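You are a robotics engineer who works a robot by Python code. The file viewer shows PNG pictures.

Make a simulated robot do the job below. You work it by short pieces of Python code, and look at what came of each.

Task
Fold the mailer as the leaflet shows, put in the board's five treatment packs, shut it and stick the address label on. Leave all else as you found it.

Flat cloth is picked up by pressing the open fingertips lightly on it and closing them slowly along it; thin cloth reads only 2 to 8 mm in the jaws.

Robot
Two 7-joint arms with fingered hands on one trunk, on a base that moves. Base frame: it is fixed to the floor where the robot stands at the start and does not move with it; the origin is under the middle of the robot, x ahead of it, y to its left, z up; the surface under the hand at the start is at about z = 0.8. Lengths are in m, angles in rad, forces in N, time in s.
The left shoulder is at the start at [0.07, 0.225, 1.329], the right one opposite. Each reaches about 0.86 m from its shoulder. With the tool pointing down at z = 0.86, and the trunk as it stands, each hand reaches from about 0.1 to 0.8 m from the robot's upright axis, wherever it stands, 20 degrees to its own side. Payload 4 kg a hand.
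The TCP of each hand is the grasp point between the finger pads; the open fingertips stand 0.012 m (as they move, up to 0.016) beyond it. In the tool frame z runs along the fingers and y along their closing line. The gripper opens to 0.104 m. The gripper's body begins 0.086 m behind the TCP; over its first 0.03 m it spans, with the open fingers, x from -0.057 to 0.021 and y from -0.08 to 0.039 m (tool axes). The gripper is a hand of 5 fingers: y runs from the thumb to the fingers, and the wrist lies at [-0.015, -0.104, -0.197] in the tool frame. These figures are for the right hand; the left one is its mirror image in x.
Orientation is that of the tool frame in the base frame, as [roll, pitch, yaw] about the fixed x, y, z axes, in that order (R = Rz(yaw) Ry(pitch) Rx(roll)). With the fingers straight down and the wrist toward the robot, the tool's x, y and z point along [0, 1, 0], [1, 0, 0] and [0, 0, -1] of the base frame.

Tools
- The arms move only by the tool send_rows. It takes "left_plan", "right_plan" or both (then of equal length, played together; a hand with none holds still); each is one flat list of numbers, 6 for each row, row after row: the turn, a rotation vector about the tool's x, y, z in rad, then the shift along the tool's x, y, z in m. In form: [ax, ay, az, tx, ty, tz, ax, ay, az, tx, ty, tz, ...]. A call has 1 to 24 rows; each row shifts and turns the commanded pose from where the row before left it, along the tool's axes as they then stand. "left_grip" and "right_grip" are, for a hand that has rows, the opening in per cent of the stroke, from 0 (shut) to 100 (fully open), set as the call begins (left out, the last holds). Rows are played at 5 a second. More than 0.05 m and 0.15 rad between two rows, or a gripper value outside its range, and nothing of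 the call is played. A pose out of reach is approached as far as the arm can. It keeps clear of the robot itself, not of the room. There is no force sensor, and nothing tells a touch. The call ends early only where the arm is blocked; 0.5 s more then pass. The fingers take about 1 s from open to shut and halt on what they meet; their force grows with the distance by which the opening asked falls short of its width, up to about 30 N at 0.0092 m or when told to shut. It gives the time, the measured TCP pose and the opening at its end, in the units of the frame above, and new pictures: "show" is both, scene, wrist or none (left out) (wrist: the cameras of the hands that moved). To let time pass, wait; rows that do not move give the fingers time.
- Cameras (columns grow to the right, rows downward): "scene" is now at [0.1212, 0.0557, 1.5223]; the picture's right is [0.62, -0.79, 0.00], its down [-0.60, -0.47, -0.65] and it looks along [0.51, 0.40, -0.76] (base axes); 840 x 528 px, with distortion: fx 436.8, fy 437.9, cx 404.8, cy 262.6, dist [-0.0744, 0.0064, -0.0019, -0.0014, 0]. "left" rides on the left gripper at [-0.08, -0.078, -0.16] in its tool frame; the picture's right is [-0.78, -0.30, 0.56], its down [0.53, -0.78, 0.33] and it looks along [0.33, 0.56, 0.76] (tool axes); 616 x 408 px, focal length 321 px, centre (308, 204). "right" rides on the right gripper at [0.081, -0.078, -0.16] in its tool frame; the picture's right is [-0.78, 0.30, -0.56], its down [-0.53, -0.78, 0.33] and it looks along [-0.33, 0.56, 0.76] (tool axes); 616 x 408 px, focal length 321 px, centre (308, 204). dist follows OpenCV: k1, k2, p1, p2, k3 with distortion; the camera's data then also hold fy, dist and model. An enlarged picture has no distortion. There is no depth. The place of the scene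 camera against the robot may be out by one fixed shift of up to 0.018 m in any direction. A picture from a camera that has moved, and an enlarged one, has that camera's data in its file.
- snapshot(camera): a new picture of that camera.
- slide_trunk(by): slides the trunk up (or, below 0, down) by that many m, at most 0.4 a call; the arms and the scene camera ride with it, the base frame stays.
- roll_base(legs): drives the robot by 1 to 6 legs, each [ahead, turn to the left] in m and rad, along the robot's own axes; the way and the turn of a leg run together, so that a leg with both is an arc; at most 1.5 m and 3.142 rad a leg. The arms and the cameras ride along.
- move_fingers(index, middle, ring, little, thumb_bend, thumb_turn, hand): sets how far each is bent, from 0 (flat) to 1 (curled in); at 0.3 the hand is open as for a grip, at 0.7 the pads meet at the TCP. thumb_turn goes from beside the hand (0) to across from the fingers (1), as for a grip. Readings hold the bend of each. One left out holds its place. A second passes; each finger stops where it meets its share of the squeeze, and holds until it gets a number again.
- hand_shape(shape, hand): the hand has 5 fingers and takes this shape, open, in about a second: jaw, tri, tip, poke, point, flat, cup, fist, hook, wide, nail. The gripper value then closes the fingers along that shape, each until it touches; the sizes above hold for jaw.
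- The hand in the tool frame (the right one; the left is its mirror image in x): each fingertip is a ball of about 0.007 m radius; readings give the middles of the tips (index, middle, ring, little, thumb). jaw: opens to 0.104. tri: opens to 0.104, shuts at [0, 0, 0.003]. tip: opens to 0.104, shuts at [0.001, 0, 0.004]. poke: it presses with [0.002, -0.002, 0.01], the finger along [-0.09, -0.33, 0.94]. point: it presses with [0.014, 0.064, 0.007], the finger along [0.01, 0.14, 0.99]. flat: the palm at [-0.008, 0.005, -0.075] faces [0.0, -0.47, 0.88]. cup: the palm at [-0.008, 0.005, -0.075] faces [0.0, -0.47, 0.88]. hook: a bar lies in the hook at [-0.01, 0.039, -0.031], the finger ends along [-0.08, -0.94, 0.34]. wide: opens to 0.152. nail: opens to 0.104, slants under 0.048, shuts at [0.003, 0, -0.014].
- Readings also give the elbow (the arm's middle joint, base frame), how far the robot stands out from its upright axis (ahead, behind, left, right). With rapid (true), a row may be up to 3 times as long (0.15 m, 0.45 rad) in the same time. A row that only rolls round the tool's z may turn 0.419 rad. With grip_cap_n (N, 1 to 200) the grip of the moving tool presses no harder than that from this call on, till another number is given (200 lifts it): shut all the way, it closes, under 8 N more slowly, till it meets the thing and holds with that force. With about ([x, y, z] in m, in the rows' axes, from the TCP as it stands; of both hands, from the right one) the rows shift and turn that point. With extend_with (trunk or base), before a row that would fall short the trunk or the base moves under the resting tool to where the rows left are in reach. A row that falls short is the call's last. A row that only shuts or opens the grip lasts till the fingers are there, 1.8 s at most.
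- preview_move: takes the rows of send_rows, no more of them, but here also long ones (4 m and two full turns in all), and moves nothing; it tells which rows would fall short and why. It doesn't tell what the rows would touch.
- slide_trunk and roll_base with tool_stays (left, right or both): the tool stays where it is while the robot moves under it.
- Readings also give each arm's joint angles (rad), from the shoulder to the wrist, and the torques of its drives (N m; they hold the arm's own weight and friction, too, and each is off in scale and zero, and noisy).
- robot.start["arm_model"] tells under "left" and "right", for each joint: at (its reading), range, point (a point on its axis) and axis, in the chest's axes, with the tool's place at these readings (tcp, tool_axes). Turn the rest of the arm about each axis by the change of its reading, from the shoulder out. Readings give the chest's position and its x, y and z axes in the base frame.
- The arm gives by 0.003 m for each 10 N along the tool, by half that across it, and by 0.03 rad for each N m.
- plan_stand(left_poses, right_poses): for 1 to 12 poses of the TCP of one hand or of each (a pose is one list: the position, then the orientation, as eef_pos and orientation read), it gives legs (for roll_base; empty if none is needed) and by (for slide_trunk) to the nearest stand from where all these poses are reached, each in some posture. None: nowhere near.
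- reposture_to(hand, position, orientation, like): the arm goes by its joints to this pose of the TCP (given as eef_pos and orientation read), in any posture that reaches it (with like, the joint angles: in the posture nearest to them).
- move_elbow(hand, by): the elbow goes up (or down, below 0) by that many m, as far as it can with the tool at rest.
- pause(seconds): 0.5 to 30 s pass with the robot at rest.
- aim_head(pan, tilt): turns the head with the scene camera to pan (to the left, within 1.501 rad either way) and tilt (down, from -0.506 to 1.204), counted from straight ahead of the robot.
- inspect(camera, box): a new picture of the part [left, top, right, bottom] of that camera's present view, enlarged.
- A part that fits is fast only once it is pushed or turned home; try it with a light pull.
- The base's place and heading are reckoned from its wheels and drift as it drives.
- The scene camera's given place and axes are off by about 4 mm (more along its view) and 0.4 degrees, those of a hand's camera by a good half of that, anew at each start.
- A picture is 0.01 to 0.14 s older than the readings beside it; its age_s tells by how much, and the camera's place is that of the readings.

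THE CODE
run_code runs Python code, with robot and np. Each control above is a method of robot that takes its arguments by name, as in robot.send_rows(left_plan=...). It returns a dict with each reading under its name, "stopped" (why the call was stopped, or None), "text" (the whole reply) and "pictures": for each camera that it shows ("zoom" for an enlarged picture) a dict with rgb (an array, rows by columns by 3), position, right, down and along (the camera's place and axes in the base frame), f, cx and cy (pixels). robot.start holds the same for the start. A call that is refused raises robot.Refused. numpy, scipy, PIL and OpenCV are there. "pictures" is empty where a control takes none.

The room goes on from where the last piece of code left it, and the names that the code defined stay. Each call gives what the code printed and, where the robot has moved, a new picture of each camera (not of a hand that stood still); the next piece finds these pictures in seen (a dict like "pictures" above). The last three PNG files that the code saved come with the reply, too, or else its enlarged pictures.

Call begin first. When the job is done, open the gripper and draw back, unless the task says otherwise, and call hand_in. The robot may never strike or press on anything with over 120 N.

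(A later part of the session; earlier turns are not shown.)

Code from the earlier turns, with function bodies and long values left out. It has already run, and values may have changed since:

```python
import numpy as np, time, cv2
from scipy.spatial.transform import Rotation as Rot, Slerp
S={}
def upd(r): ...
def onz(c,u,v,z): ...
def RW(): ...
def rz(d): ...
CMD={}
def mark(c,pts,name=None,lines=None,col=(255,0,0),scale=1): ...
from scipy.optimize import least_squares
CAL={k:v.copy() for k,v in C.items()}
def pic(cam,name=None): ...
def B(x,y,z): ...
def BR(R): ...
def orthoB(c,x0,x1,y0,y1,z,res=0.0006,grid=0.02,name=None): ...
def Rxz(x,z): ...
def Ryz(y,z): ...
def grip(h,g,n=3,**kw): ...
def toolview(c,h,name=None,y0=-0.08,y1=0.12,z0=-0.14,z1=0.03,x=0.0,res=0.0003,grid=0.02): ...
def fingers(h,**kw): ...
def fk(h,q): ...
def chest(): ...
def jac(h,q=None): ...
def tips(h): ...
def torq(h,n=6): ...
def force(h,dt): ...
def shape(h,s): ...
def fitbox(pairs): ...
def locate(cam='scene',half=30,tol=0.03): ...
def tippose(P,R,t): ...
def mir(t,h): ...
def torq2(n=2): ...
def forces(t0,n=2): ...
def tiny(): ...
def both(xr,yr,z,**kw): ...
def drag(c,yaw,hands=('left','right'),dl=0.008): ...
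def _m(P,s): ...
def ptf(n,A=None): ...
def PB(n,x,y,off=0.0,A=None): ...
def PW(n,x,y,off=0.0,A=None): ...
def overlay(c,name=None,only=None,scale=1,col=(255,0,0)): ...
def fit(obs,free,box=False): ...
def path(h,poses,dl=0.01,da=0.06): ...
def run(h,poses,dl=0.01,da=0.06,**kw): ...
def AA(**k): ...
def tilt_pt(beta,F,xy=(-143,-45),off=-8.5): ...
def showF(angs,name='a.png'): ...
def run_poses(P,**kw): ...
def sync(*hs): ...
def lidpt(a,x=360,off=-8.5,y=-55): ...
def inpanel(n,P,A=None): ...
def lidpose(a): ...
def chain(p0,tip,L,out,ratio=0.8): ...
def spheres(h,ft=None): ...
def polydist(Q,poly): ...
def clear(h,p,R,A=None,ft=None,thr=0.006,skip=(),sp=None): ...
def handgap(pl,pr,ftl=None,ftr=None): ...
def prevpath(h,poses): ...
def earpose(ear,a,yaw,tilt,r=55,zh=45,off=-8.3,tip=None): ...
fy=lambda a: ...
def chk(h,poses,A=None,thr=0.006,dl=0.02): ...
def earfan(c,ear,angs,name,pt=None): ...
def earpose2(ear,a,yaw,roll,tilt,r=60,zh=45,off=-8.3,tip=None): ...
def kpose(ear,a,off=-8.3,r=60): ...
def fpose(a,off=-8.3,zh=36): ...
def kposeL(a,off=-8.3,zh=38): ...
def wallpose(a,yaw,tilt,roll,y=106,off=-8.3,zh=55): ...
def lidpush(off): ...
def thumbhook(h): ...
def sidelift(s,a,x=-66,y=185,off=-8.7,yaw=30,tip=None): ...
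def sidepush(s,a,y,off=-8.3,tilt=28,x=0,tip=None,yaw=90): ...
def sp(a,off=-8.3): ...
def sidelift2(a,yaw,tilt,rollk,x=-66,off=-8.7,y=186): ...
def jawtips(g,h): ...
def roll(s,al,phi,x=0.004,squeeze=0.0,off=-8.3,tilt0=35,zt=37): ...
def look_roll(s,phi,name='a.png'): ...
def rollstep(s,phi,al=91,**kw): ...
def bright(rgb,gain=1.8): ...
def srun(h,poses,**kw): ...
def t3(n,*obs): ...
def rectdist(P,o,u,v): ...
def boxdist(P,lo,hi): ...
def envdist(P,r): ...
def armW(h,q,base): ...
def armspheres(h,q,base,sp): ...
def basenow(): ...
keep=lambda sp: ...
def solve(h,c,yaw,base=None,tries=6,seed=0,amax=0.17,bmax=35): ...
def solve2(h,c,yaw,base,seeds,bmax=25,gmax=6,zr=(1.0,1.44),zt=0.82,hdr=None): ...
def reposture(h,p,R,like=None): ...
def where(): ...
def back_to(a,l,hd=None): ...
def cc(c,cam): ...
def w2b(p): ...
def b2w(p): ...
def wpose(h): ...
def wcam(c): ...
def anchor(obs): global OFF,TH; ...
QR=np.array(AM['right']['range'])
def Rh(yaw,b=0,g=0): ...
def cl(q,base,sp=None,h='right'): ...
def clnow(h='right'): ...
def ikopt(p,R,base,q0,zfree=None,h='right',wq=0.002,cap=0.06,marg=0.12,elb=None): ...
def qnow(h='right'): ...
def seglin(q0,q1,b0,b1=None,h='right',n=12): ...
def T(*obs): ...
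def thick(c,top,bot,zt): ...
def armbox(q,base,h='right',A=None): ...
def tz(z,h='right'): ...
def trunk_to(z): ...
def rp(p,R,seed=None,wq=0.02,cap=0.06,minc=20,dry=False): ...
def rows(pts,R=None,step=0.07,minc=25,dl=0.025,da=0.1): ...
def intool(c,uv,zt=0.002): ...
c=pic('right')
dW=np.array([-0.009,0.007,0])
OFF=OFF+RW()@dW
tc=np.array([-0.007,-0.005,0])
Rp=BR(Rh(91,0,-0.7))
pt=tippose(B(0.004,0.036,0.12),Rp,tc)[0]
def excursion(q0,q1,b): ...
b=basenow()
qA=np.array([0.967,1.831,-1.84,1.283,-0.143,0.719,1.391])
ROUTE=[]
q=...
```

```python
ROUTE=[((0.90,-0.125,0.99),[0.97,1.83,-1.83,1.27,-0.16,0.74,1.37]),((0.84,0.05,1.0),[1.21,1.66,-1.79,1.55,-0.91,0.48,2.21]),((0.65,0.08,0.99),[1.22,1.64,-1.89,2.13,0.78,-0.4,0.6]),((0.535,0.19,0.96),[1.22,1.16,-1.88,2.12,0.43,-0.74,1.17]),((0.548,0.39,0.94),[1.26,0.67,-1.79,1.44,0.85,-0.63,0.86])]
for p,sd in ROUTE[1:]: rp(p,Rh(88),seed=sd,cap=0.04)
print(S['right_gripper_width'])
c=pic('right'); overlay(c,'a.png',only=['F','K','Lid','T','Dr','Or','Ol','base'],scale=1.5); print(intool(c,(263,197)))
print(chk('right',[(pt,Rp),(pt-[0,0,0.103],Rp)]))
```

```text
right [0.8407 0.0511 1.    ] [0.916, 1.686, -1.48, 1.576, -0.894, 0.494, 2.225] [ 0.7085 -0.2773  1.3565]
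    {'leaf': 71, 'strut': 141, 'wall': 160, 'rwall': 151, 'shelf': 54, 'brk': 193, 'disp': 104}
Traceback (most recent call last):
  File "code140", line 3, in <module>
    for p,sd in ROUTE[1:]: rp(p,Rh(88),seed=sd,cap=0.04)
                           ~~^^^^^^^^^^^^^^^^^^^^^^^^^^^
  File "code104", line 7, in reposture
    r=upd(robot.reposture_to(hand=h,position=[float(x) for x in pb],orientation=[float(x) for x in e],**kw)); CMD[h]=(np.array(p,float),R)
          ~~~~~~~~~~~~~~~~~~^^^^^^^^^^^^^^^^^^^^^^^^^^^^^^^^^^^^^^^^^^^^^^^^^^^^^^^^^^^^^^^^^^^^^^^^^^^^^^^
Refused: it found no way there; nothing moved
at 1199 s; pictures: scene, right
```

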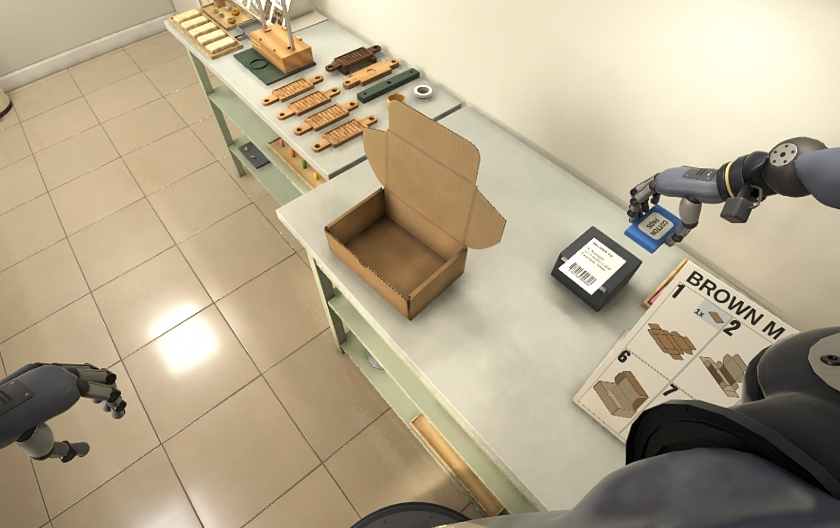

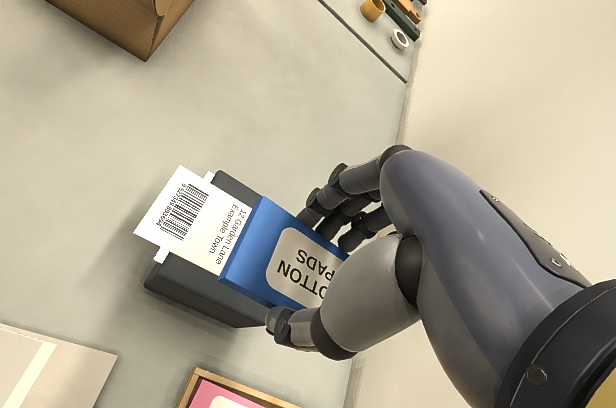

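```python
b=basenow(); q=qnow(); print(q,b)
def ikel(p,R,base,q0,q2t,q1t=1.2):
    rng=QR
    def f(q):
        pp,RR,_=armW('right',q,base)
        return np.r_[(pp-p)*100,30*Rot.from_matrix(RR@R.T).as_rotvec(),0.05*(q-q0),0.5*(q[1]-q2t),0.1*(q[0]-q1t)]
    s=least_squares(f,np.clip(q0,rng[:,0]+0.06,rng[:,1]-0.06),bounds=(rng[:,0]+0.05,rng[:,1]-0.05)); return s.x,np.abs(s.fun[:6]).max()/100
for p,q2t in [((0.82,0.08,1.0),1.4),((0.76,0.09,1.0),1.35),((0.70,0.09,1.0),1.3),((0.63,0.10,0.99),1.3),((0.535,0.19,0.96),1.1)]:
    q1,e=ikel(np.array(p),Rh(88),b,q,q2t); print(p,q1.round(2),round(e,4),armW('right',q1,b)[2][3].round(2),seglin(q,q1,b),excursion(q,q1,b)[2]); q=q1
```

```text
[ 0.916  1.686 -1.48   1.576 -0.894  0.494  2.225] [ 0.1706 -0.1307  1.2054  1.3483]
(0.82, 0.08, 1.0) [ 1.1   1.65 -1.61  1.63 -1.11  0.48  2.46] 0.0 [ 0.71 -0.27  1.35] {'leaf': 75, 'strut': 143, 'wall': 160, 'rwall': 151, 'shelf': 54, 'brk': 193, 'disp': 103, 'box': 999, 'zmin': np.float64(0.999)} 0
(0.76, 0.09, 1.0) [ 1.11  1.67 -1.65  1.85 -1.5   0.42  2.87] 0.0 [ 0.71 -0.28  1.35] {'leaf': 46, 'strut': 131, 'wall': 181, 'rwall': 151, 'shelf': 59, 'brk': 196, 'disp': 102, 'box': 999, 'zmin': np.float64(0.998)} 1
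(0.7, 0.09, 1.0) [ 1.04  1.69 -1.61  2.06  1.19 -0.4   0.21] 0.0 [ 0.71 -0.28  1.36] {'leaf': 46, 'strut': 124, 'wall': 241, 'rwall': 146, 'shelf': 62, 'brk': 197, 'disp': 104, 'box': 999, 'zmin': np.float64(1.0)} 23
(0.63, 0.1, 0.99) [ 1.1   1.62 -1.74  2.23  0.68 -0.51  0.74] 0.0 [ 0.72 -0.26  1.34] {'leaf': 51, 'strut': 124, 'wall': 287, 'rwall': 146, 'shelf': 61, 'brk': 196, 'disp': 116, 'box': 999, 'zmin': np.float64(0.99)} 1
(0.535, 0.19, 0.96) [ 1.25  1.16 -1.92  2.18  0.39 -0.79  1.22] 0.0 [ 0.73 -0.12  1.3 ] {'leaf': 93, 'strut': 154, 'wall': 269, 'rwall': 164, 'shelf': 61, 'brk': 196, 'disp': 136, 'box': 32, 'zmin': np.float64(0.96)} 2
at 1199 s; pictures: none, as the robot has not moved
```

```python
rows([(0.84,0.09,1.0),(0.62,0.11,1.0)],Rh(88))
r=upd(robot.move_elbow(hand='right',by=-0.12)); CMD.clear(); print(wpose('right')[0],clnow())
```

```text
[0.8399 0.091  1.0008] {'leaf': 78, 'strut': 167, 'wall': 160, 'rwall': 175, 'shelf': 54, 'brk': 197, 'disp': 104} [ 0.716 -0.254  1.349] [ 0.89  1.59 -1.4   1.52 -1.02  0.51  2.35] 1.353 {} 0.0476
[0.6199 0.1081 0.9991] {'leaf': 107, 'strut': 166, 'wall': 293, 'rwall': 280, 'shelf': 53, 'brk': 303, 'disp': 145} [ 0.708 -0.098  1.481] [-0.8   2.22 -0.22  2.24 -0.49 -0.47  2.35] 1.355 {} 0.0476
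[0.6177 0.1075 0.998 ] ({'leaf': 107, 'strut': 165, 'wall': 280, 'rwall': 185, 'shelf': 46, 'brk': 198, 'disp': 145}, array([ 0.724, -0.242,  1.366]), array([-0.45,  1.63, -0.23,  2.24,  0.56, -0.5 ,  0.91]), np.float64(1.36))
at 1208 s; pictures: scene, right
```

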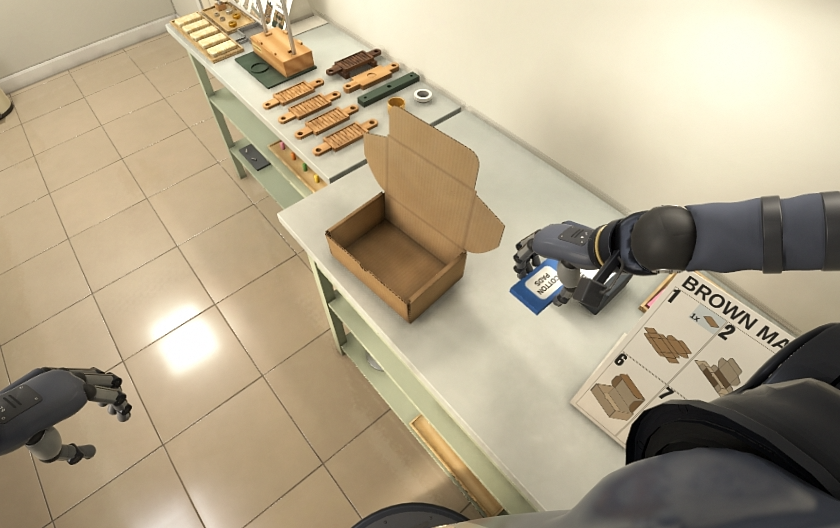

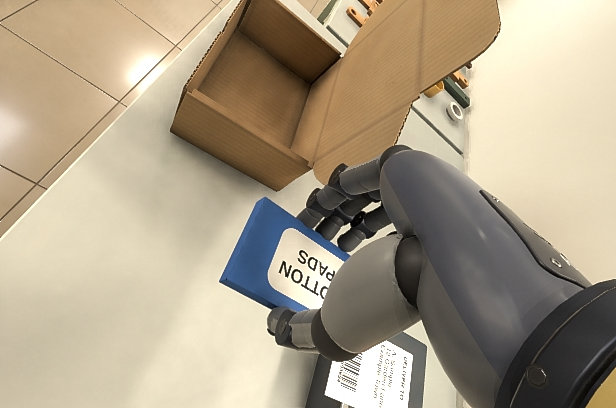

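```python
rp((0.60,0.11,1.0),Rh(88),seed=[1.1,1.55,-1.8,2.27,0.56,-0.55,0.91],cap=0.04)
for p,sd in ROUTE[3:]: rp(p,Rh(88),seed=sd,cap=0.04)
print(S['right_gripper_width'])
c=pic('right'); overlay(c,'a.png',only=['F','K','Lid','T','Dr','Or','Ol','base'],scale=1.5); print(intool(c,(263,197)))
print(chk('right',[(pt,Rp),(pt-[0,0,0.103],Rp)]))
```

```text
right [0.601  0.1097 1.0009] [-0.435, 1.569, -0.192, 2.293, 0.586, -0.597, 0.866] [ 0.7189 -0.2466  1.3407]
    {'leaf': 123, 'strut': 176, 'wall': 282, 'rwall': 177, 'shelf': 59, 'brk': 197, 'disp': 157}
right [0.5362 0.1908 0.9593] [1.143, 1.176, -1.798, 2.178, 0.403, -0.803, 1.169] [ 0.7303 -0.1302  1.2859]
    {'leaf': 135, 'strut': 195, 'wall': 272, 'rwall': 280, 'shelf': 89, 'brk': 263, 'disp': 193}
right [0.5483 0.3899 0.9412] [1.244, 0.672, -1.733, 1.454, 0.841, -0.67, 0.831] [0.6762 0.0218 1.2586]
    {'leaf': 150, 'strut': 232, 'wall': 328, 'rwall': 280, 'shelf': 145, 'brk': 419, 'disp': 277}
0.0476
[0.0425 0.0216 0.002 ]
clear right {'base:idxT': 4, 'base:thT': 4, 'base:midT': 5, 'table:idxT': 6} | every row is in reach
4
at 1217 s; pictures: scene, right, a.png
```

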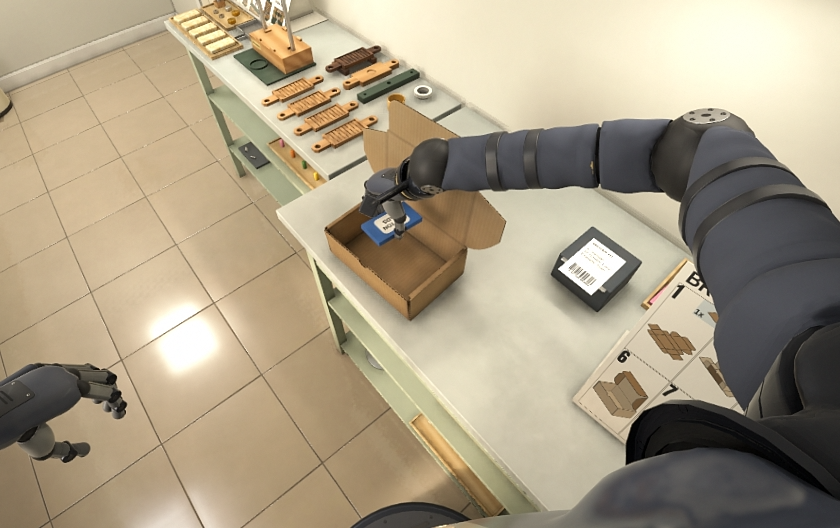

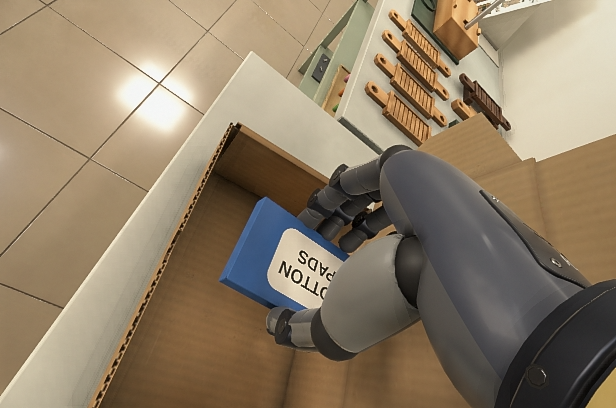

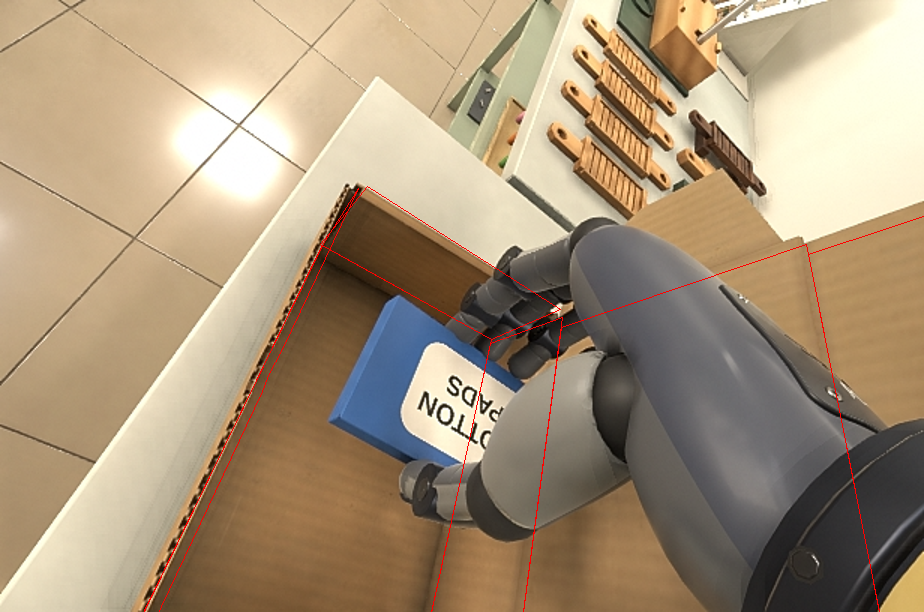

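```python
rows([pt,pt-[0,0,0.09]],Rp,minc=12,step=0.05,dl=0.015)
t0=torq2()
run('right',[(np.r_[pt[:2],0.815],Rp)],dl=0.004); print(forces(t0)['right'],clnow())
grip('right',60,4); c=pic('right','a.png')
rows([pt+[-0.008,0,0.02]],Rp,minc=12,step=0.07,dl=0.015)
```

```text
[0.5628 0.4308 0.9178] {'leaf': 165, 'strut': 245, 'wall': 354, 'rwall': 281, 'shelf': 167, 'brk': 457, 'disp': 269} [0.648 0.051 1.256] [ 1.23  0.55 -1.78  1.15  1.16 -0.47  0.44] 1.356 {'T:fore': 36} 0.0476
[0.5615 0.4299 0.8285] {'leaf': 158, 'strut': 224, 'wall': 398, 'rwall': 280, 'shelf': 234, 'brk': 492, 'disp': 215} [0.605 0.07  1.203] [ 1.08  0.39 -1.79  0.82  1.36 -0.3   0.18] 1.356 {'T:fore': 30, 'Lid:fore': 31, 'Dr:fore': 35} 0.0476
right at [0.5624 0.4307 0.8159] err [0.1173 0.3551 0.9   ] mm rot [ 0.3  0.1 -0. ] w 0.047
[-0.6 -1.4  3.8] ({'leaf': 161, 'strut': 222, 'wall': 412, 'rwall': 280, 'shelf': 253, 'brk': 501, 'disp': 209}, array([0.589, 0.074, 1.191]), array([ 1.04,  0.35, -1.76,  0.74,  1.44, -0.29,  0.05]), np.float64(1.355))
[0.5548 0.4308 0.9387] {'leaf': 172, 'strut': 254, 'wall': 349, 'rwall': 280, 'shelf': 156, 'brk': 453, 'disp': 287} [0.652 0.053 1.268] [ 1.27  0.56 -1.78  1.22  1.12 -0.52  0.49] 1.356 {} 0.0645
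at 1228 s; pictures: scene, right, a.png
```

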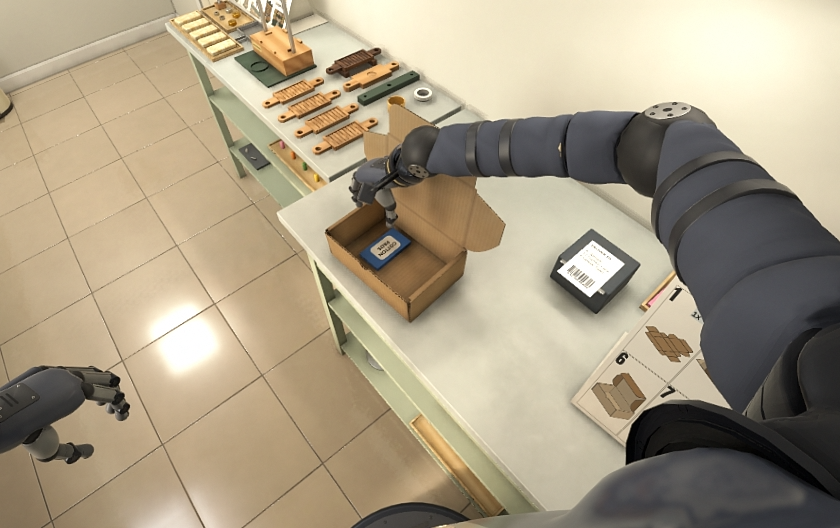

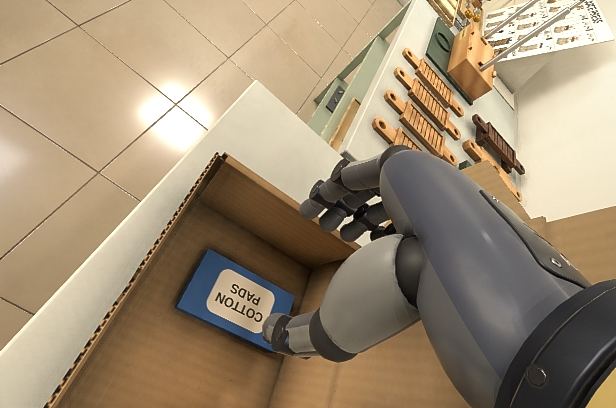

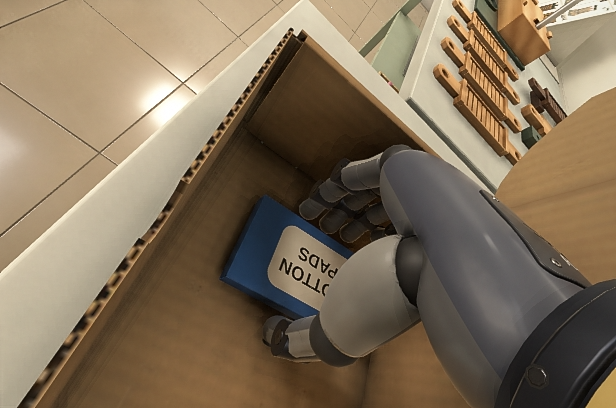

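```python
def to_tray():
    rp(ROUTE[3][0],Rh(88),seed=ROUTE[3][1],cap=0.04)
    rp((0.63,0.10,1.0),Rh(88),seed=[1.1,1.6,-1.75,2.23,0.68,-0.51,0.74],cap=0.04)
    try:
        rp(ROUTE[1][0],Rh(88),seed=ROUTE[1][1],cap=0.04)
    except robot.Refused as e:
        print(e); raise
    rp(ROUTE[0][0],Rh(86),seed=ROUTE[0][1],cap=0.05)
def above(pg,Rg,seed,zr=(1.2,1.36),minc=25):
    b=basenow()
    qg,bg,e=ikopt(pg,Rg,b,seed,zfree=zr,wq=0.002,marg=0.2); print('grasp',qg.round(2),bg[3].round(3),round(e,4),cl(qg,bg))
    dz=max(b[3]-bg[3],0.06); p=pg+[0,0,dz]
    rp(p,Rg,seed=qg,wq=0.5,cap=0.02,minc=minc)
    b=basenow(); b[3]-=wpose('right')[0][2]-pg[2]; print('at grasp',cl(qnow(),b))
    c=pic('right'); tp=tips('right'); tp[:,2]=0.815; mark(c,tp,'a.png',scale=1.5); return c
to_tray()
pg=np.array([0.930,-0.128,0.819])+rz(-9.2)@[-0.008,0,0]; Rg=Rh(80.8,0,-0.7)
V4=above(pg,Rg,[1.0,1.37,-2.3,0.77,0.58,0.81,1.09])
```

```text
right [0.5348 0.1898 0.9608] [1.204, 1.164, -1.883, 2.173, 0.367, -0.789, 1.225] [ 0.7274 -0.123   1.2927]
    {'leaf': 138, 'strut': 200, 'wall': 271, 'rwall': 281, 'shelf': 81, 'brk': 266, 'disp': 197}
right [0.632  0.0999 0.9984] [1.22, 1.623, -1.848, 2.225, 0.705, -0.506, 0.719] [ 0.7165 -0.2647  1.3496]
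    {'leaf': 97, 'strut': 152, 'wall': 288, 'rwall': 163, 'shelf': 58, 'brk': 196, 'disp': 139}
right [0.8393 0.0503 1.0003] [0.888, 1.681, -1.463, 1.569, -0.873, 0.487, 2.206] [ 0.7135 -0.2754  1.3635]
    {'leaf': 70, 'strut': 138, 'wall': 159, 'rwall': 152, 'shelf': 53, 'brk': 193, 'disp': 103}
right [ 0.9013 -0.1246  0.9897] [1.011, 1.841, -1.847, 1.286, -0.195, 0.728, 1.426] [ 0.6874 -0.3196  1.3829]
    {'leaf': 82, 'strut': 159, 'wall': 98, 'rwall': 108, 'shelf': 48, 'brk': 122, 'disp': 146}
grasp [ 0.93  1.41 -2.37  0.87  0.73  0.82  0.91] 1.306 0.0 {'leaf': 43, 'strut': 73, 'wall': 81, 'rwall': 203, 'shelf': 115, 'brk': 206, 'disp': 108}
right [ 0.9215 -0.1289  0.8793] [0.841, 1.478, -2.154, 0.916, 0.571, 0.782, 0.979] [ 0.7208 -0.2395  1.3125]
    {'leaf': 46, 'strut': 98, 'wall': 77, 'rwall': 189, 'shelf': 74, 'brk': 171, 'disp': 104}
at grasp {'leaf': 41, 'strut': 73, 'wall': 82, 'rwall': 189, 'shelf': 120, 'brk': 202, 'disp': 108}
at 1237 s; pictures: scene, right, a.png
```

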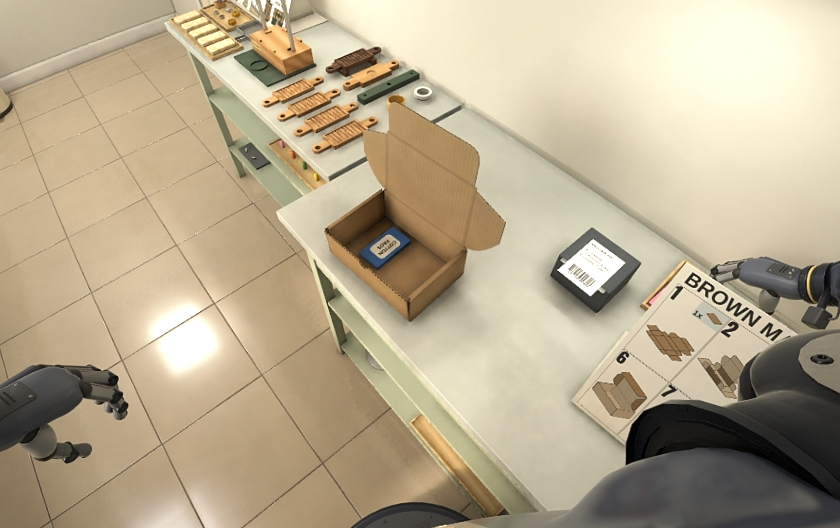

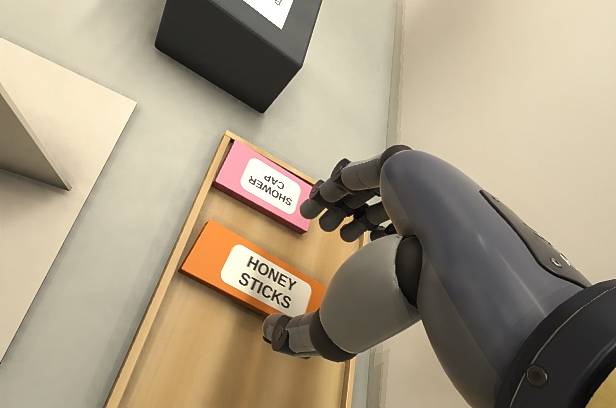

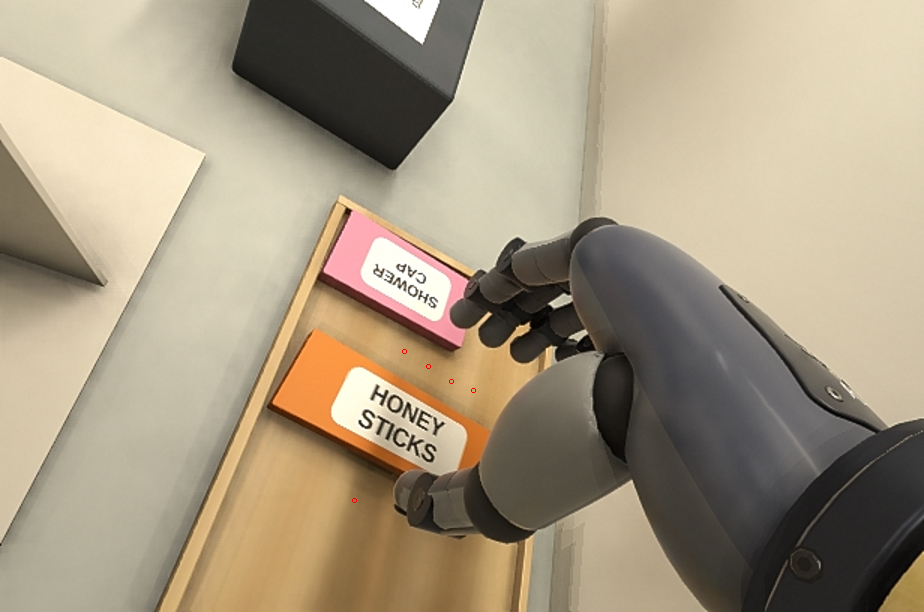

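```python
def pick(gclose):
    tz(0.83); t0=torq2()
    for z in (0.8205,0.8185):
        p_=tz(z); f=forces(t0)['right']; print(z,p_,f,tips('right')[:,2].round(4))
        if f[2]>2.0 or p_[2]<0.8187: break
    print(clnow())
    grip('right',gclose,8,grip_cap_n=12); print(S['right_gripper_width'],wpose('right')[0],tips('right')[:,2].round(4))
    print(tz(0.85),S['right_gripper_width'],clnow()[0])
pick(22)
```

```text
0.8205 [ 0.9221 -0.1279  0.8206] [-0.   0.2 -0.8] [0.8166 0.8168 0.8202 0.832  0.8175]
0.8185 [ 0.9233 -0.1262  0.8174] [ 0.4  0.3 -0.7] [0.8139 0.814  0.8174 0.8292 0.8146]
({'leaf': 41, 'strut': 74, 'wall': 75, 'rwall': 191, 'shelf': 119, 'brk': 202, 'disp': 101}, array([ 0.721, -0.24 ,  1.252]), array([ 0.89,  1.48, -2.21,  0.92,  0.58,  0.78,  0.98]), np.float64(1.291))
0.0359 [ 0.9231 -0.1264  0.8175] [0.8145 0.814  0.8177 0.8301 0.8143]
[ 0.923  -0.1274  0.8504] 0.0347 {'leaf': 59, 'strut': 87, 'wall': 75, 'rwall': 190, 'shelf': 93, 'brk': 186, 'disp': 107}
at 1246 s; pictures: scene, right, left
```

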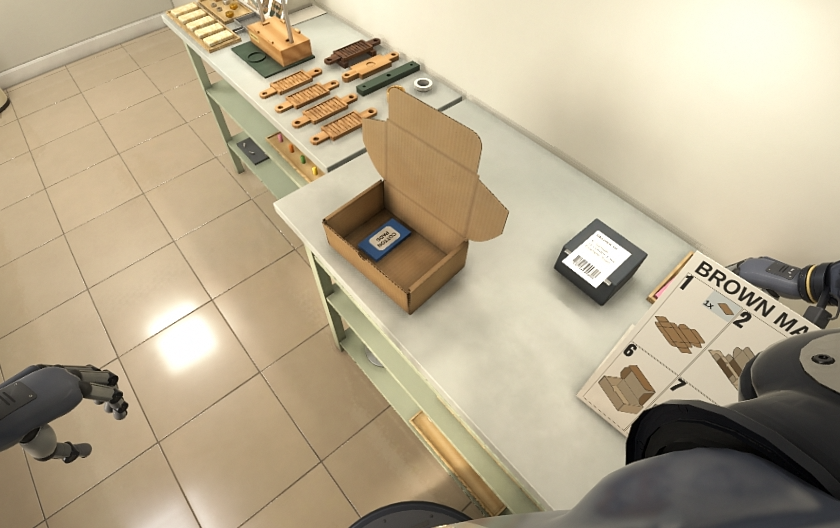

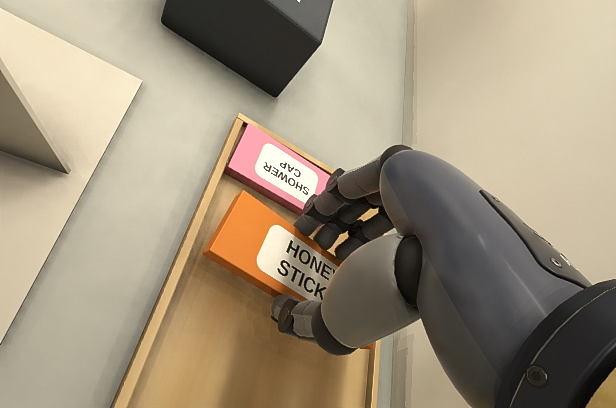

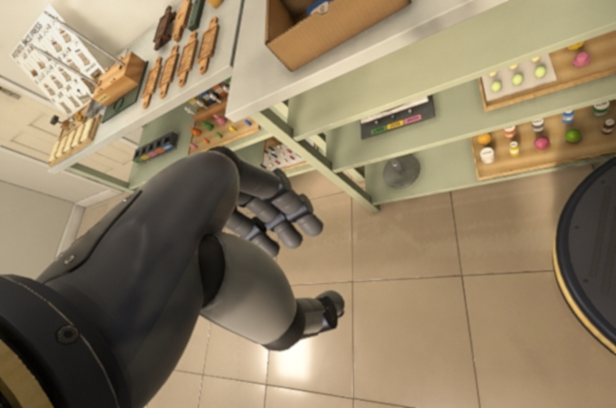

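```python
def to_box():
    rp(ROUTE[0][0],Rh(86),seed=ROUTE[0][1],cap=0.05)
    rows([(0.86,0.09,1.0),(0.62,0.11,1.0)],Rh(88))
    r=upd(robot.move_elbow(hand='right',by=float(1.36-b2w(S['right_elbow'])[2]))); CMD.clear(); print(wpose('right')[0],clnow())
    for p,sd in ROUTE[3:]: rp(p,Rh(88),seed=sd,cap=0.04)
    print(S['right_gripper_width'])
c=pic('right'); print(intool(c,(243,190)),intool(c,(207,247)),intool(c,(368,345)))
trunk_to(1.355); to_box()
c=pic('right'); overlay(c,'a.png',only=['F','K','Lid','T','Dr','Or','Ol','base'],scale=1.5)
```

```text
[0.0554 0.0209 0.002 ] [ 0.0577 -0.0195  0.002 ] [-0.0601 -0.0238  0.002 ]
right [ 0.9007 -0.1252  0.9898] [1.0, 1.843, -1.845, 1.297, -0.185, 0.71, 1.419] [ 0.6835 -0.3217  1.3873]
    {'leaf': 80, 'strut': 157, 'wall': 100, 'rwall': 107, 'shelf': 47, 'brk': 123, 'disp': 154}
[0.8591 0.0904 0.9984] {'leaf': 81, 'strut': 183, 'wall': 141, 'rwall': 182, 'shelf': 56, 'brk': 198, 'disp': 103} [ 0.721 -0.245  1.338] [ 0.8   1.56 -1.29  1.44 -0.98  0.56  2.3 ] 1.352 {} 0.035
[0.6184 0.11   1.0014] {'leaf': 111, 'strut': 173, 'wall': 295, 'rwall': 282, 'shelf': 55, 'brk': 304, 'disp': 149} [ 0.706 -0.1    1.48 ] [-0.77  2.22 -0.22  2.25 -0.46 -0.44  2.33] 1.354 {} 0.0356
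[0.6188 0.1104 1.0014] ({'leaf': 109, 'strut': 171, 'wall': 280, 'rwall': 185, 'shelf': 47, 'brk': 199, 'disp': 147}, array([ 0.723, -0.241,  1.363]), array([-0.39,  1.64, -0.26,  2.24,  0.62, -0.51,  0.87]), np.float64(1.355))
right [0.5359 0.1908 0.9599] [1.19, 1.162, -1.866, 2.169, 0.382, -0.794, 1.21] [ 0.7296 -0.126   1.293 ]
    {'leaf': 139, 'strut': 200, 'wall': 273, 'rwall': 281, 'shelf': 82, 'brk': 267, 'disp': 192}
right [0.5481 0.3906 0.94  ] [1.276, 0.661, -1.801, 1.442, 0.845, -0.627, 0.869] [0.6787 0.0288 1.2717]
    {'leaf': 162, 'strut': 245, 'wall': 329, 'rwall': 280, 'shelf': 138, 'brk': 423, 'disp': 278}
0.0349
at 1268 s; pictures: scene, right, left, a.png
```

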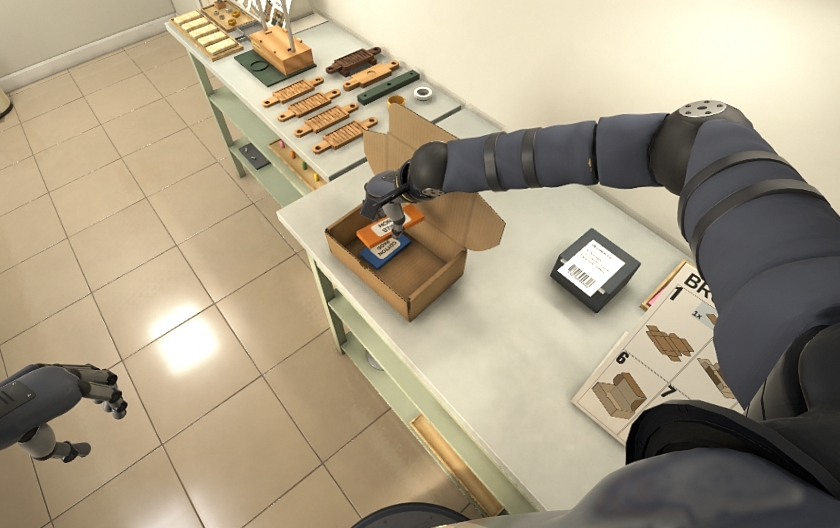

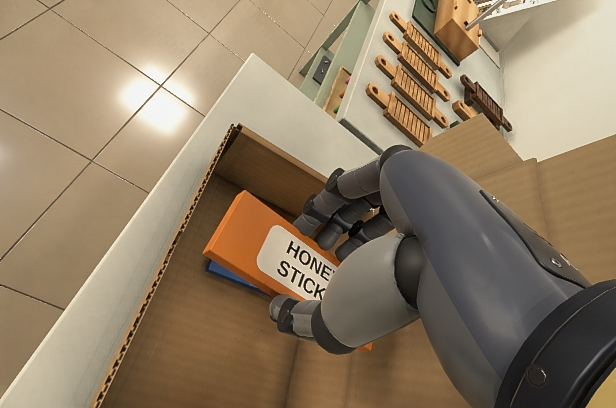

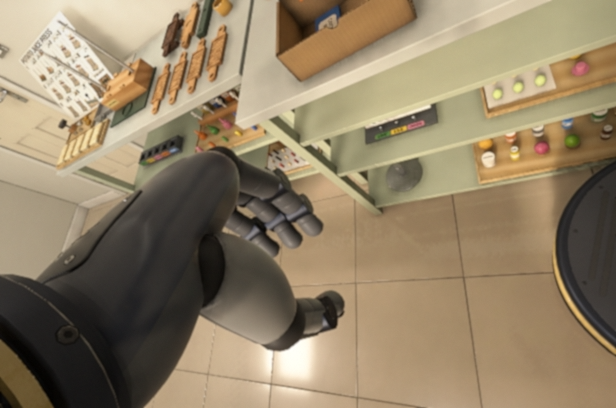

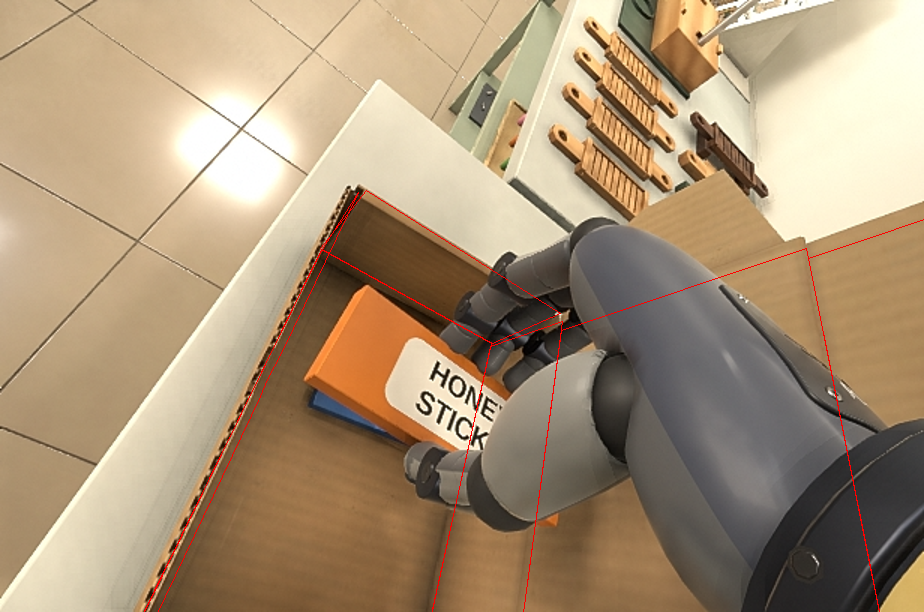

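```python
def place(tc,xy,yaw,zt,gopen,fstop=2.5):
    Rp=BR(Rh(yaw,0,-0.7)); pt=tippose(B(xy[0],xy[1],0.12),Rp,np.array(tc))[0]
    chk('right',[(pt,Rp),(np.r_[pt[:2],zt],Rp)])
    rows([pt,np.r_[pt[:2],zt+0.012]],Rp,minc=12,step=0.05,dl=0.015)
    t0=torq2()
    for z in (zt+0.004,zt+0.002,zt):
        run('right',[(np.r_[pt[:2],z],Rp)],dl=0.004,verbose=False); f=forces(t0)['right']; print(z,wpose('right')[0],f)
        if f[2]>fstop: break
    grip('right',gopen,4); c=pic('right','a.png')
    rows([pt+[-0.008,0,0.02]],Rp,minc=12,step=0.07,dl=0.015)
place([-0.004,-0.002,0],(0.003,0.036),92.3,0.8255,48)
pic('right','b.png');
```

```text
clear right {} | every row is in reach
[0.5643 0.4286 0.9203] {'leaf': 178, 'strut': 260, 'wall': 352, 'rwall': 280, 'shelf': 156, 'brk': 457, 'disp': 272} [0.65  0.057 1.268] [ 1.29  0.55 -1.88  1.16  1.23 -0.43  0.42] 1.355 {'T:fore': 33} 0.0349
[0.5656 0.4261 0.839 ] {'leaf': 160, 'strut': 232, 'wall': 388, 'rwall': 281, 'shelf': 219, 'brk': 488, 'disp': 219} [0.616 0.07  1.216] [ 1.14  0.42 -1.89  0.89  1.39 -0.29  0.22] 1.35 {'T:fore': 27, 'Lid:fore': 29, 'Dr:fore': 34} 0.0349
0.8295 [0.5654 0.4265 0.8288] [ 0.7 -1.3  1.9]
0.8275 [0.5658 0.4275 0.8266] [-0.1  0.4  2.4]
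0.8255 [0.5657 0.4276 0.8263] [0.8 0.  3.3]
[0.5572 0.4257 0.9395] {'leaf': 185, 'strut': 268, 'wall': 347, 'rwall': 280, 'shelf': 146, 'brk': 454, 'disp': 288} [0.657 0.058 1.281] [ 1.35  0.56 -1.9   1.24  1.18 -0.47  0.51] 1.351 {} 0.0508
at 1282 s; pictures: scene, right, a.png, b.png
```

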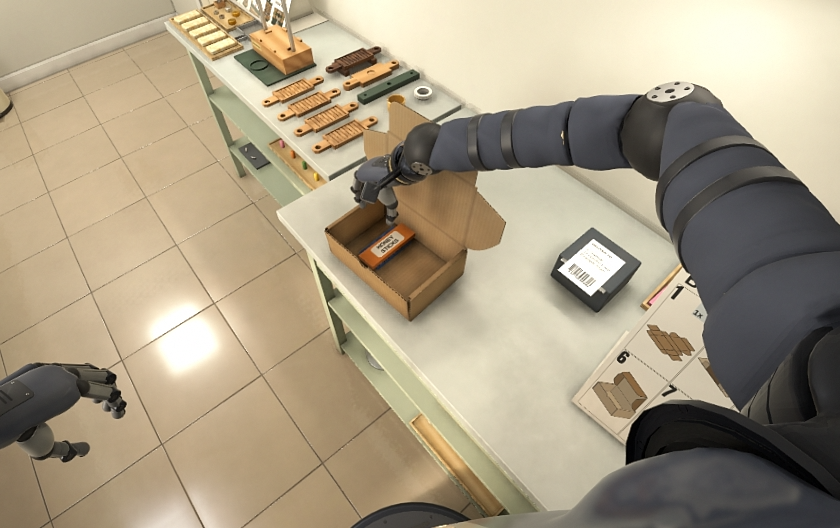

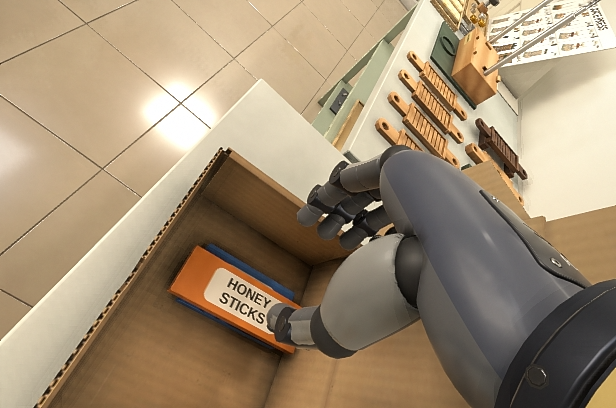

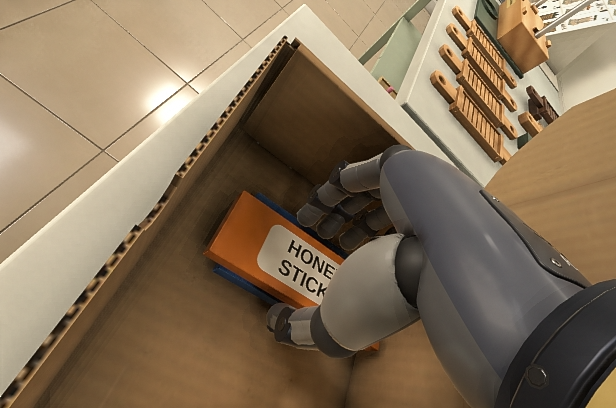

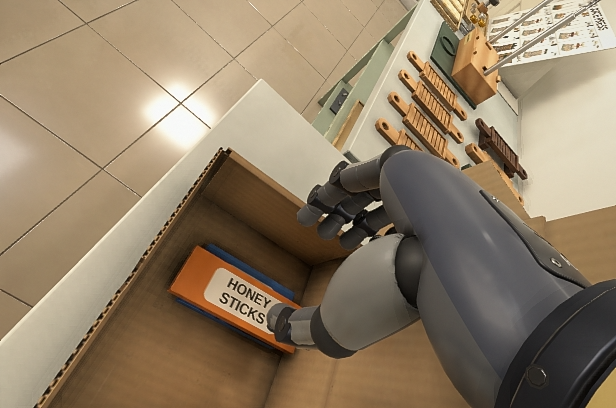

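```python
grip('right',8,4)
to_tray()
pg=np.array([0.909,-0.050,0.829]); Rg=Rh(86.5,0,-0.7)
V5=above(pg,Rg,[1.0,1.3,-2.3,0.85,0.44,0.7,1.16])
```

```text
right [0.5339 0.1902 0.9598] [1.117, 1.171, -1.782, 2.173, 0.393, -0.808, 1.171] [ 0.7305 -0.1317  1.2861]
    {'leaf': 135, 'strut': 196, 'wall': 272, 'rwall': 282, 'shelf': 88, 'brk': 264, 'disp': 189}
right [0.6308 0.0999 1.001 ] [1.171, 1.63, -1.785, 2.236, 0.726, -0.517, 0.696] [ 0.7126 -0.2651  1.3513]
    {'leaf': 98, 'strut': 162, 'wall': 287, 'rwall': 162, 'shelf': 59, 'brk': 196, 'disp': 140}
right [0.8401 0.05   0.9988] [1.047, 1.681, -1.607, 1.573, -0.909, 0.49, 2.225] [ 0.7092 -0.2779  1.3599]
    {'leaf': 74, 'strut': 151, 'wall': 161, 'rwall': 149, 'shelf': 56, 'brk': 193, 'disp': 103}
right [ 0.9007 -0.1256  0.9892] [1.0, 1.838, -1.841, 1.285, -0.192, 0.728, 1.426] [ 0.6847 -0.3174  1.3832]
    {'leaf': 82, 'strut': 157, 'wall': 99, 'rwall': 109, 'shelf': 48, 'brk': 123, 'disp': 162}
grasp [ 1.05  1.33 -2.37  0.89  0.6   0.73  0.97] 1.327 0.0 {'leaf': 53, 'strut': 73, 'wall': 95, 'rwall': 237, 'shelf': 103, 'brk': 223, 'disp': 29}
right [ 0.9084 -0.0502  0.8879] [1.08, 1.459, -2.182, 1.014, 0.279, 0.658, 1.141] [ 0.7211 -0.2246  1.32  ]
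    {'leaf': 40, 'strut': 98, 'wall': 91, 'rwall': 203, 'shelf': 68, 'brk': 190, 'disp': 49}
at grasp {'leaf': 48, 'strut': 73, 'wall': 95, 'rwall': 203, 'shelf': 112, 'brk': 211, 'disp': 30}
at 1294 s; pictures: scene, right, a.png
```

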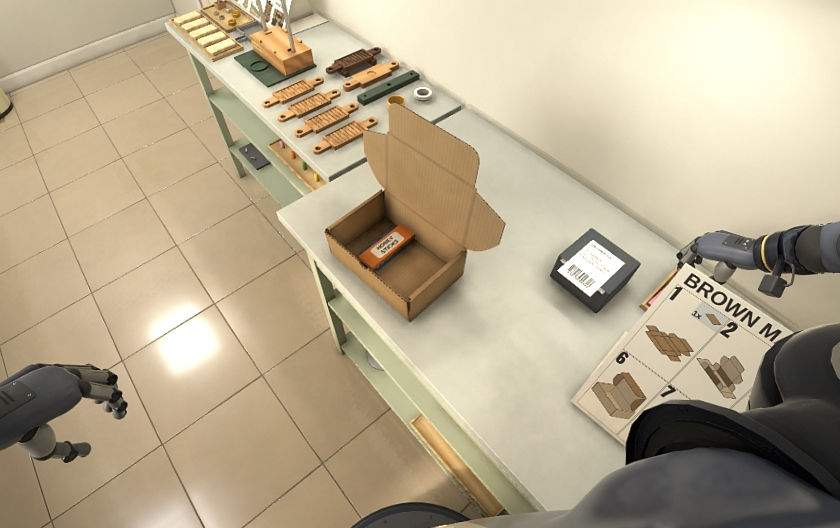

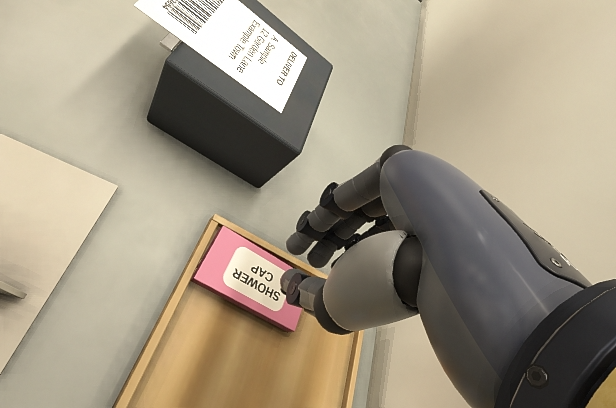

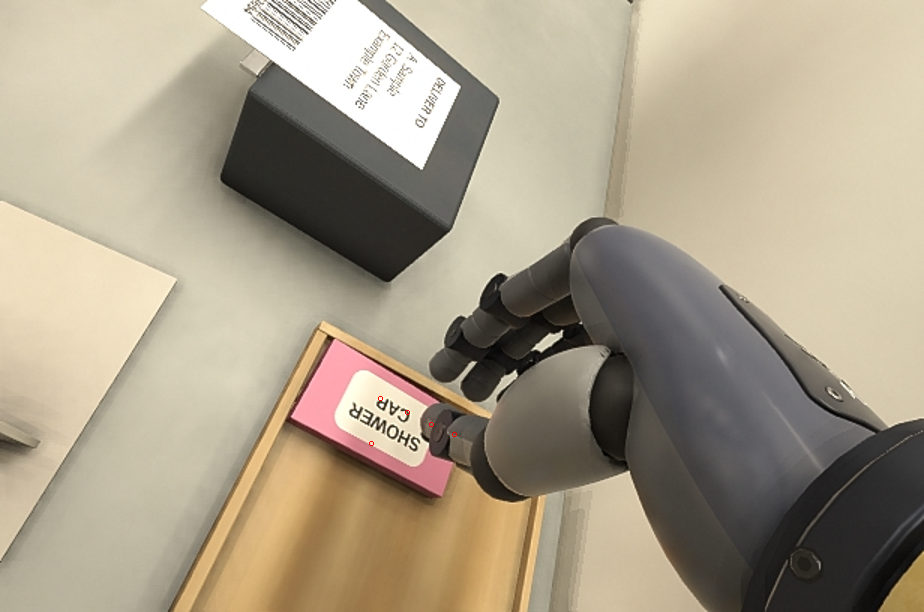

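```python
tz(0.836); t0=torq2(); p0=wpose('right')[0]; Rg=Rh(86.5,0,-0.7)
for z in (0.830,0.828,0.8265,0.825,0.824):
    run('right',[(np.r_[p0[:2],z],Rg)],dl=0.004,verbose=False); f=forces(t0)['right']; print(z,wpose('right')[0],f,clnow()[0]['leaf'])
    if f[2]>3: break
run('right',[(np.r_[p0[:2]+[0.008,-0.03],z],Rg)],dl=0.004); print(forces(t0)['right'],clnow())
pic('right','a.png')
print(tz(0.85))
```

```text
0.83 [ 0.9087 -0.0508  0.8295] [-0.1  1.1 -0.6] 49
0.828 [ 0.9085 -0.0479  0.8289] [0.  1.1 2.1] 48
0.8265 [ 0.9083 -0.0479  0.8291] [-0.6  1.5  3.5] 48
right at [ 0.9156 -0.0783  0.828 ] err [-1.6248  2.2013  1.5   ] mm rot [ 0.5 -0.1  0.2] w 0.0091
[0.3 3.4 1.6] ({'leaf': 49, 'strut': 79, 'wall': 83, 'rwall': 204, 'shelf': 114, 'brk': 209, 'disp': 70}, array([ 0.724, -0.22 ,  1.258]), array([ 1.01,  1.44, -2.22,  0.93,  0.42,  0.76,  1.04]), np.float64(1.298))
[ 0.916  -0.0802  0.846 ]
at 1305 s; pictures: scene, right, left, a.png
```

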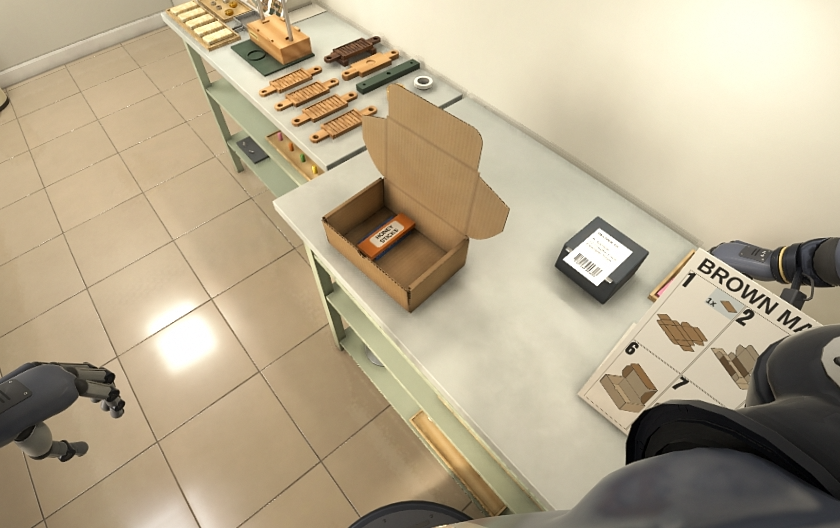

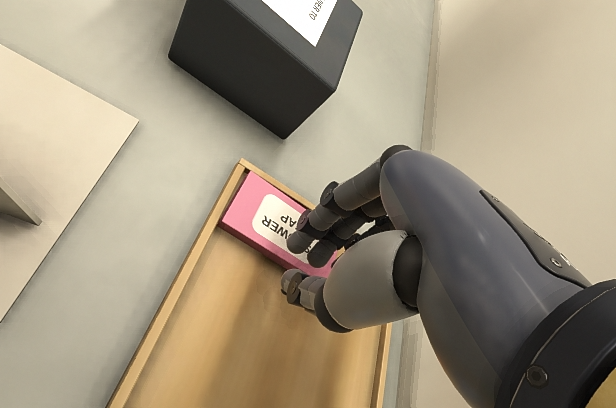

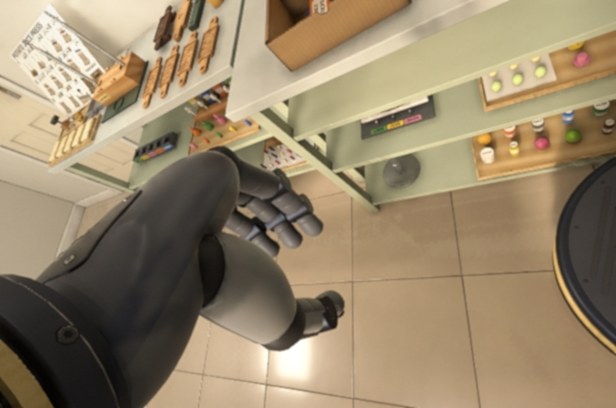

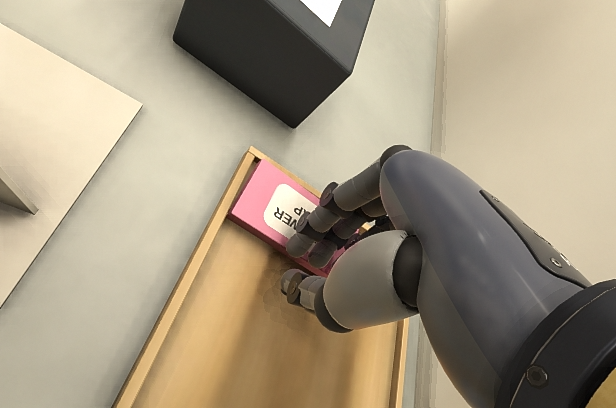

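```python
CMD.clear(); c=pic('right'); print([onz(c,*uv,0.816).round(4) for uv in [(250,171),(221,220)]],[onz(V5,*uv,0.816).round(4) for uv in [(223,226),(195,275),(294,329)]],onz(c,241,158,0.8115))
grip('right',60,4)
run('right',[((0.907,-0.052,0.846),Rg)],dl=0.01); print(tips('right').round(4),clnow())
c=pic('right'); tp=tips('right'); tp[:,2]=0.816; mark(c,tp,'a.png',scale=1.5)
```

```text
[array([ 0.8694, -0.025 ,  0.816 ]), array([ 0.8656, -0.0689,  0.816 ])] [array([ 0.8684, -0.0217,  0.816 ]), array([ 0.8648, -0.0643,  0.816 ]), array([ 0.9531, -0.0719,  0.816 ])] [ 0.8605 -0.0162  0.8115]
right at [ 0.9081 -0.0527  0.8478] err [ 1.1088 -0.7438  1.8   ] mm rot [-0.  -0.2 -0.2] w 0.0624
[[ 0.9045 -0.0143  0.844 ]
 [ 0.9217 -0.0156  0.8454]
 [ 0.9393 -0.0165  0.8474]
 [ 0.9523 -0.0144  0.8604]
 [ 0.9051 -0.0923  0.8446]] ({'leaf': 53, 'strut': 78, 'wall': 93, 'rwall': 206, 'shelf': 94, 'brk': 205, 'disp': 24}, array([ 0.725, -0.219,  1.283]), array([ 1.08,  1.45, -2.21,  1.01,  0.34,  0.66,  1.1 ]), np.float64(1.319))
at 1308 s; pictures: scene, right, a.png
```

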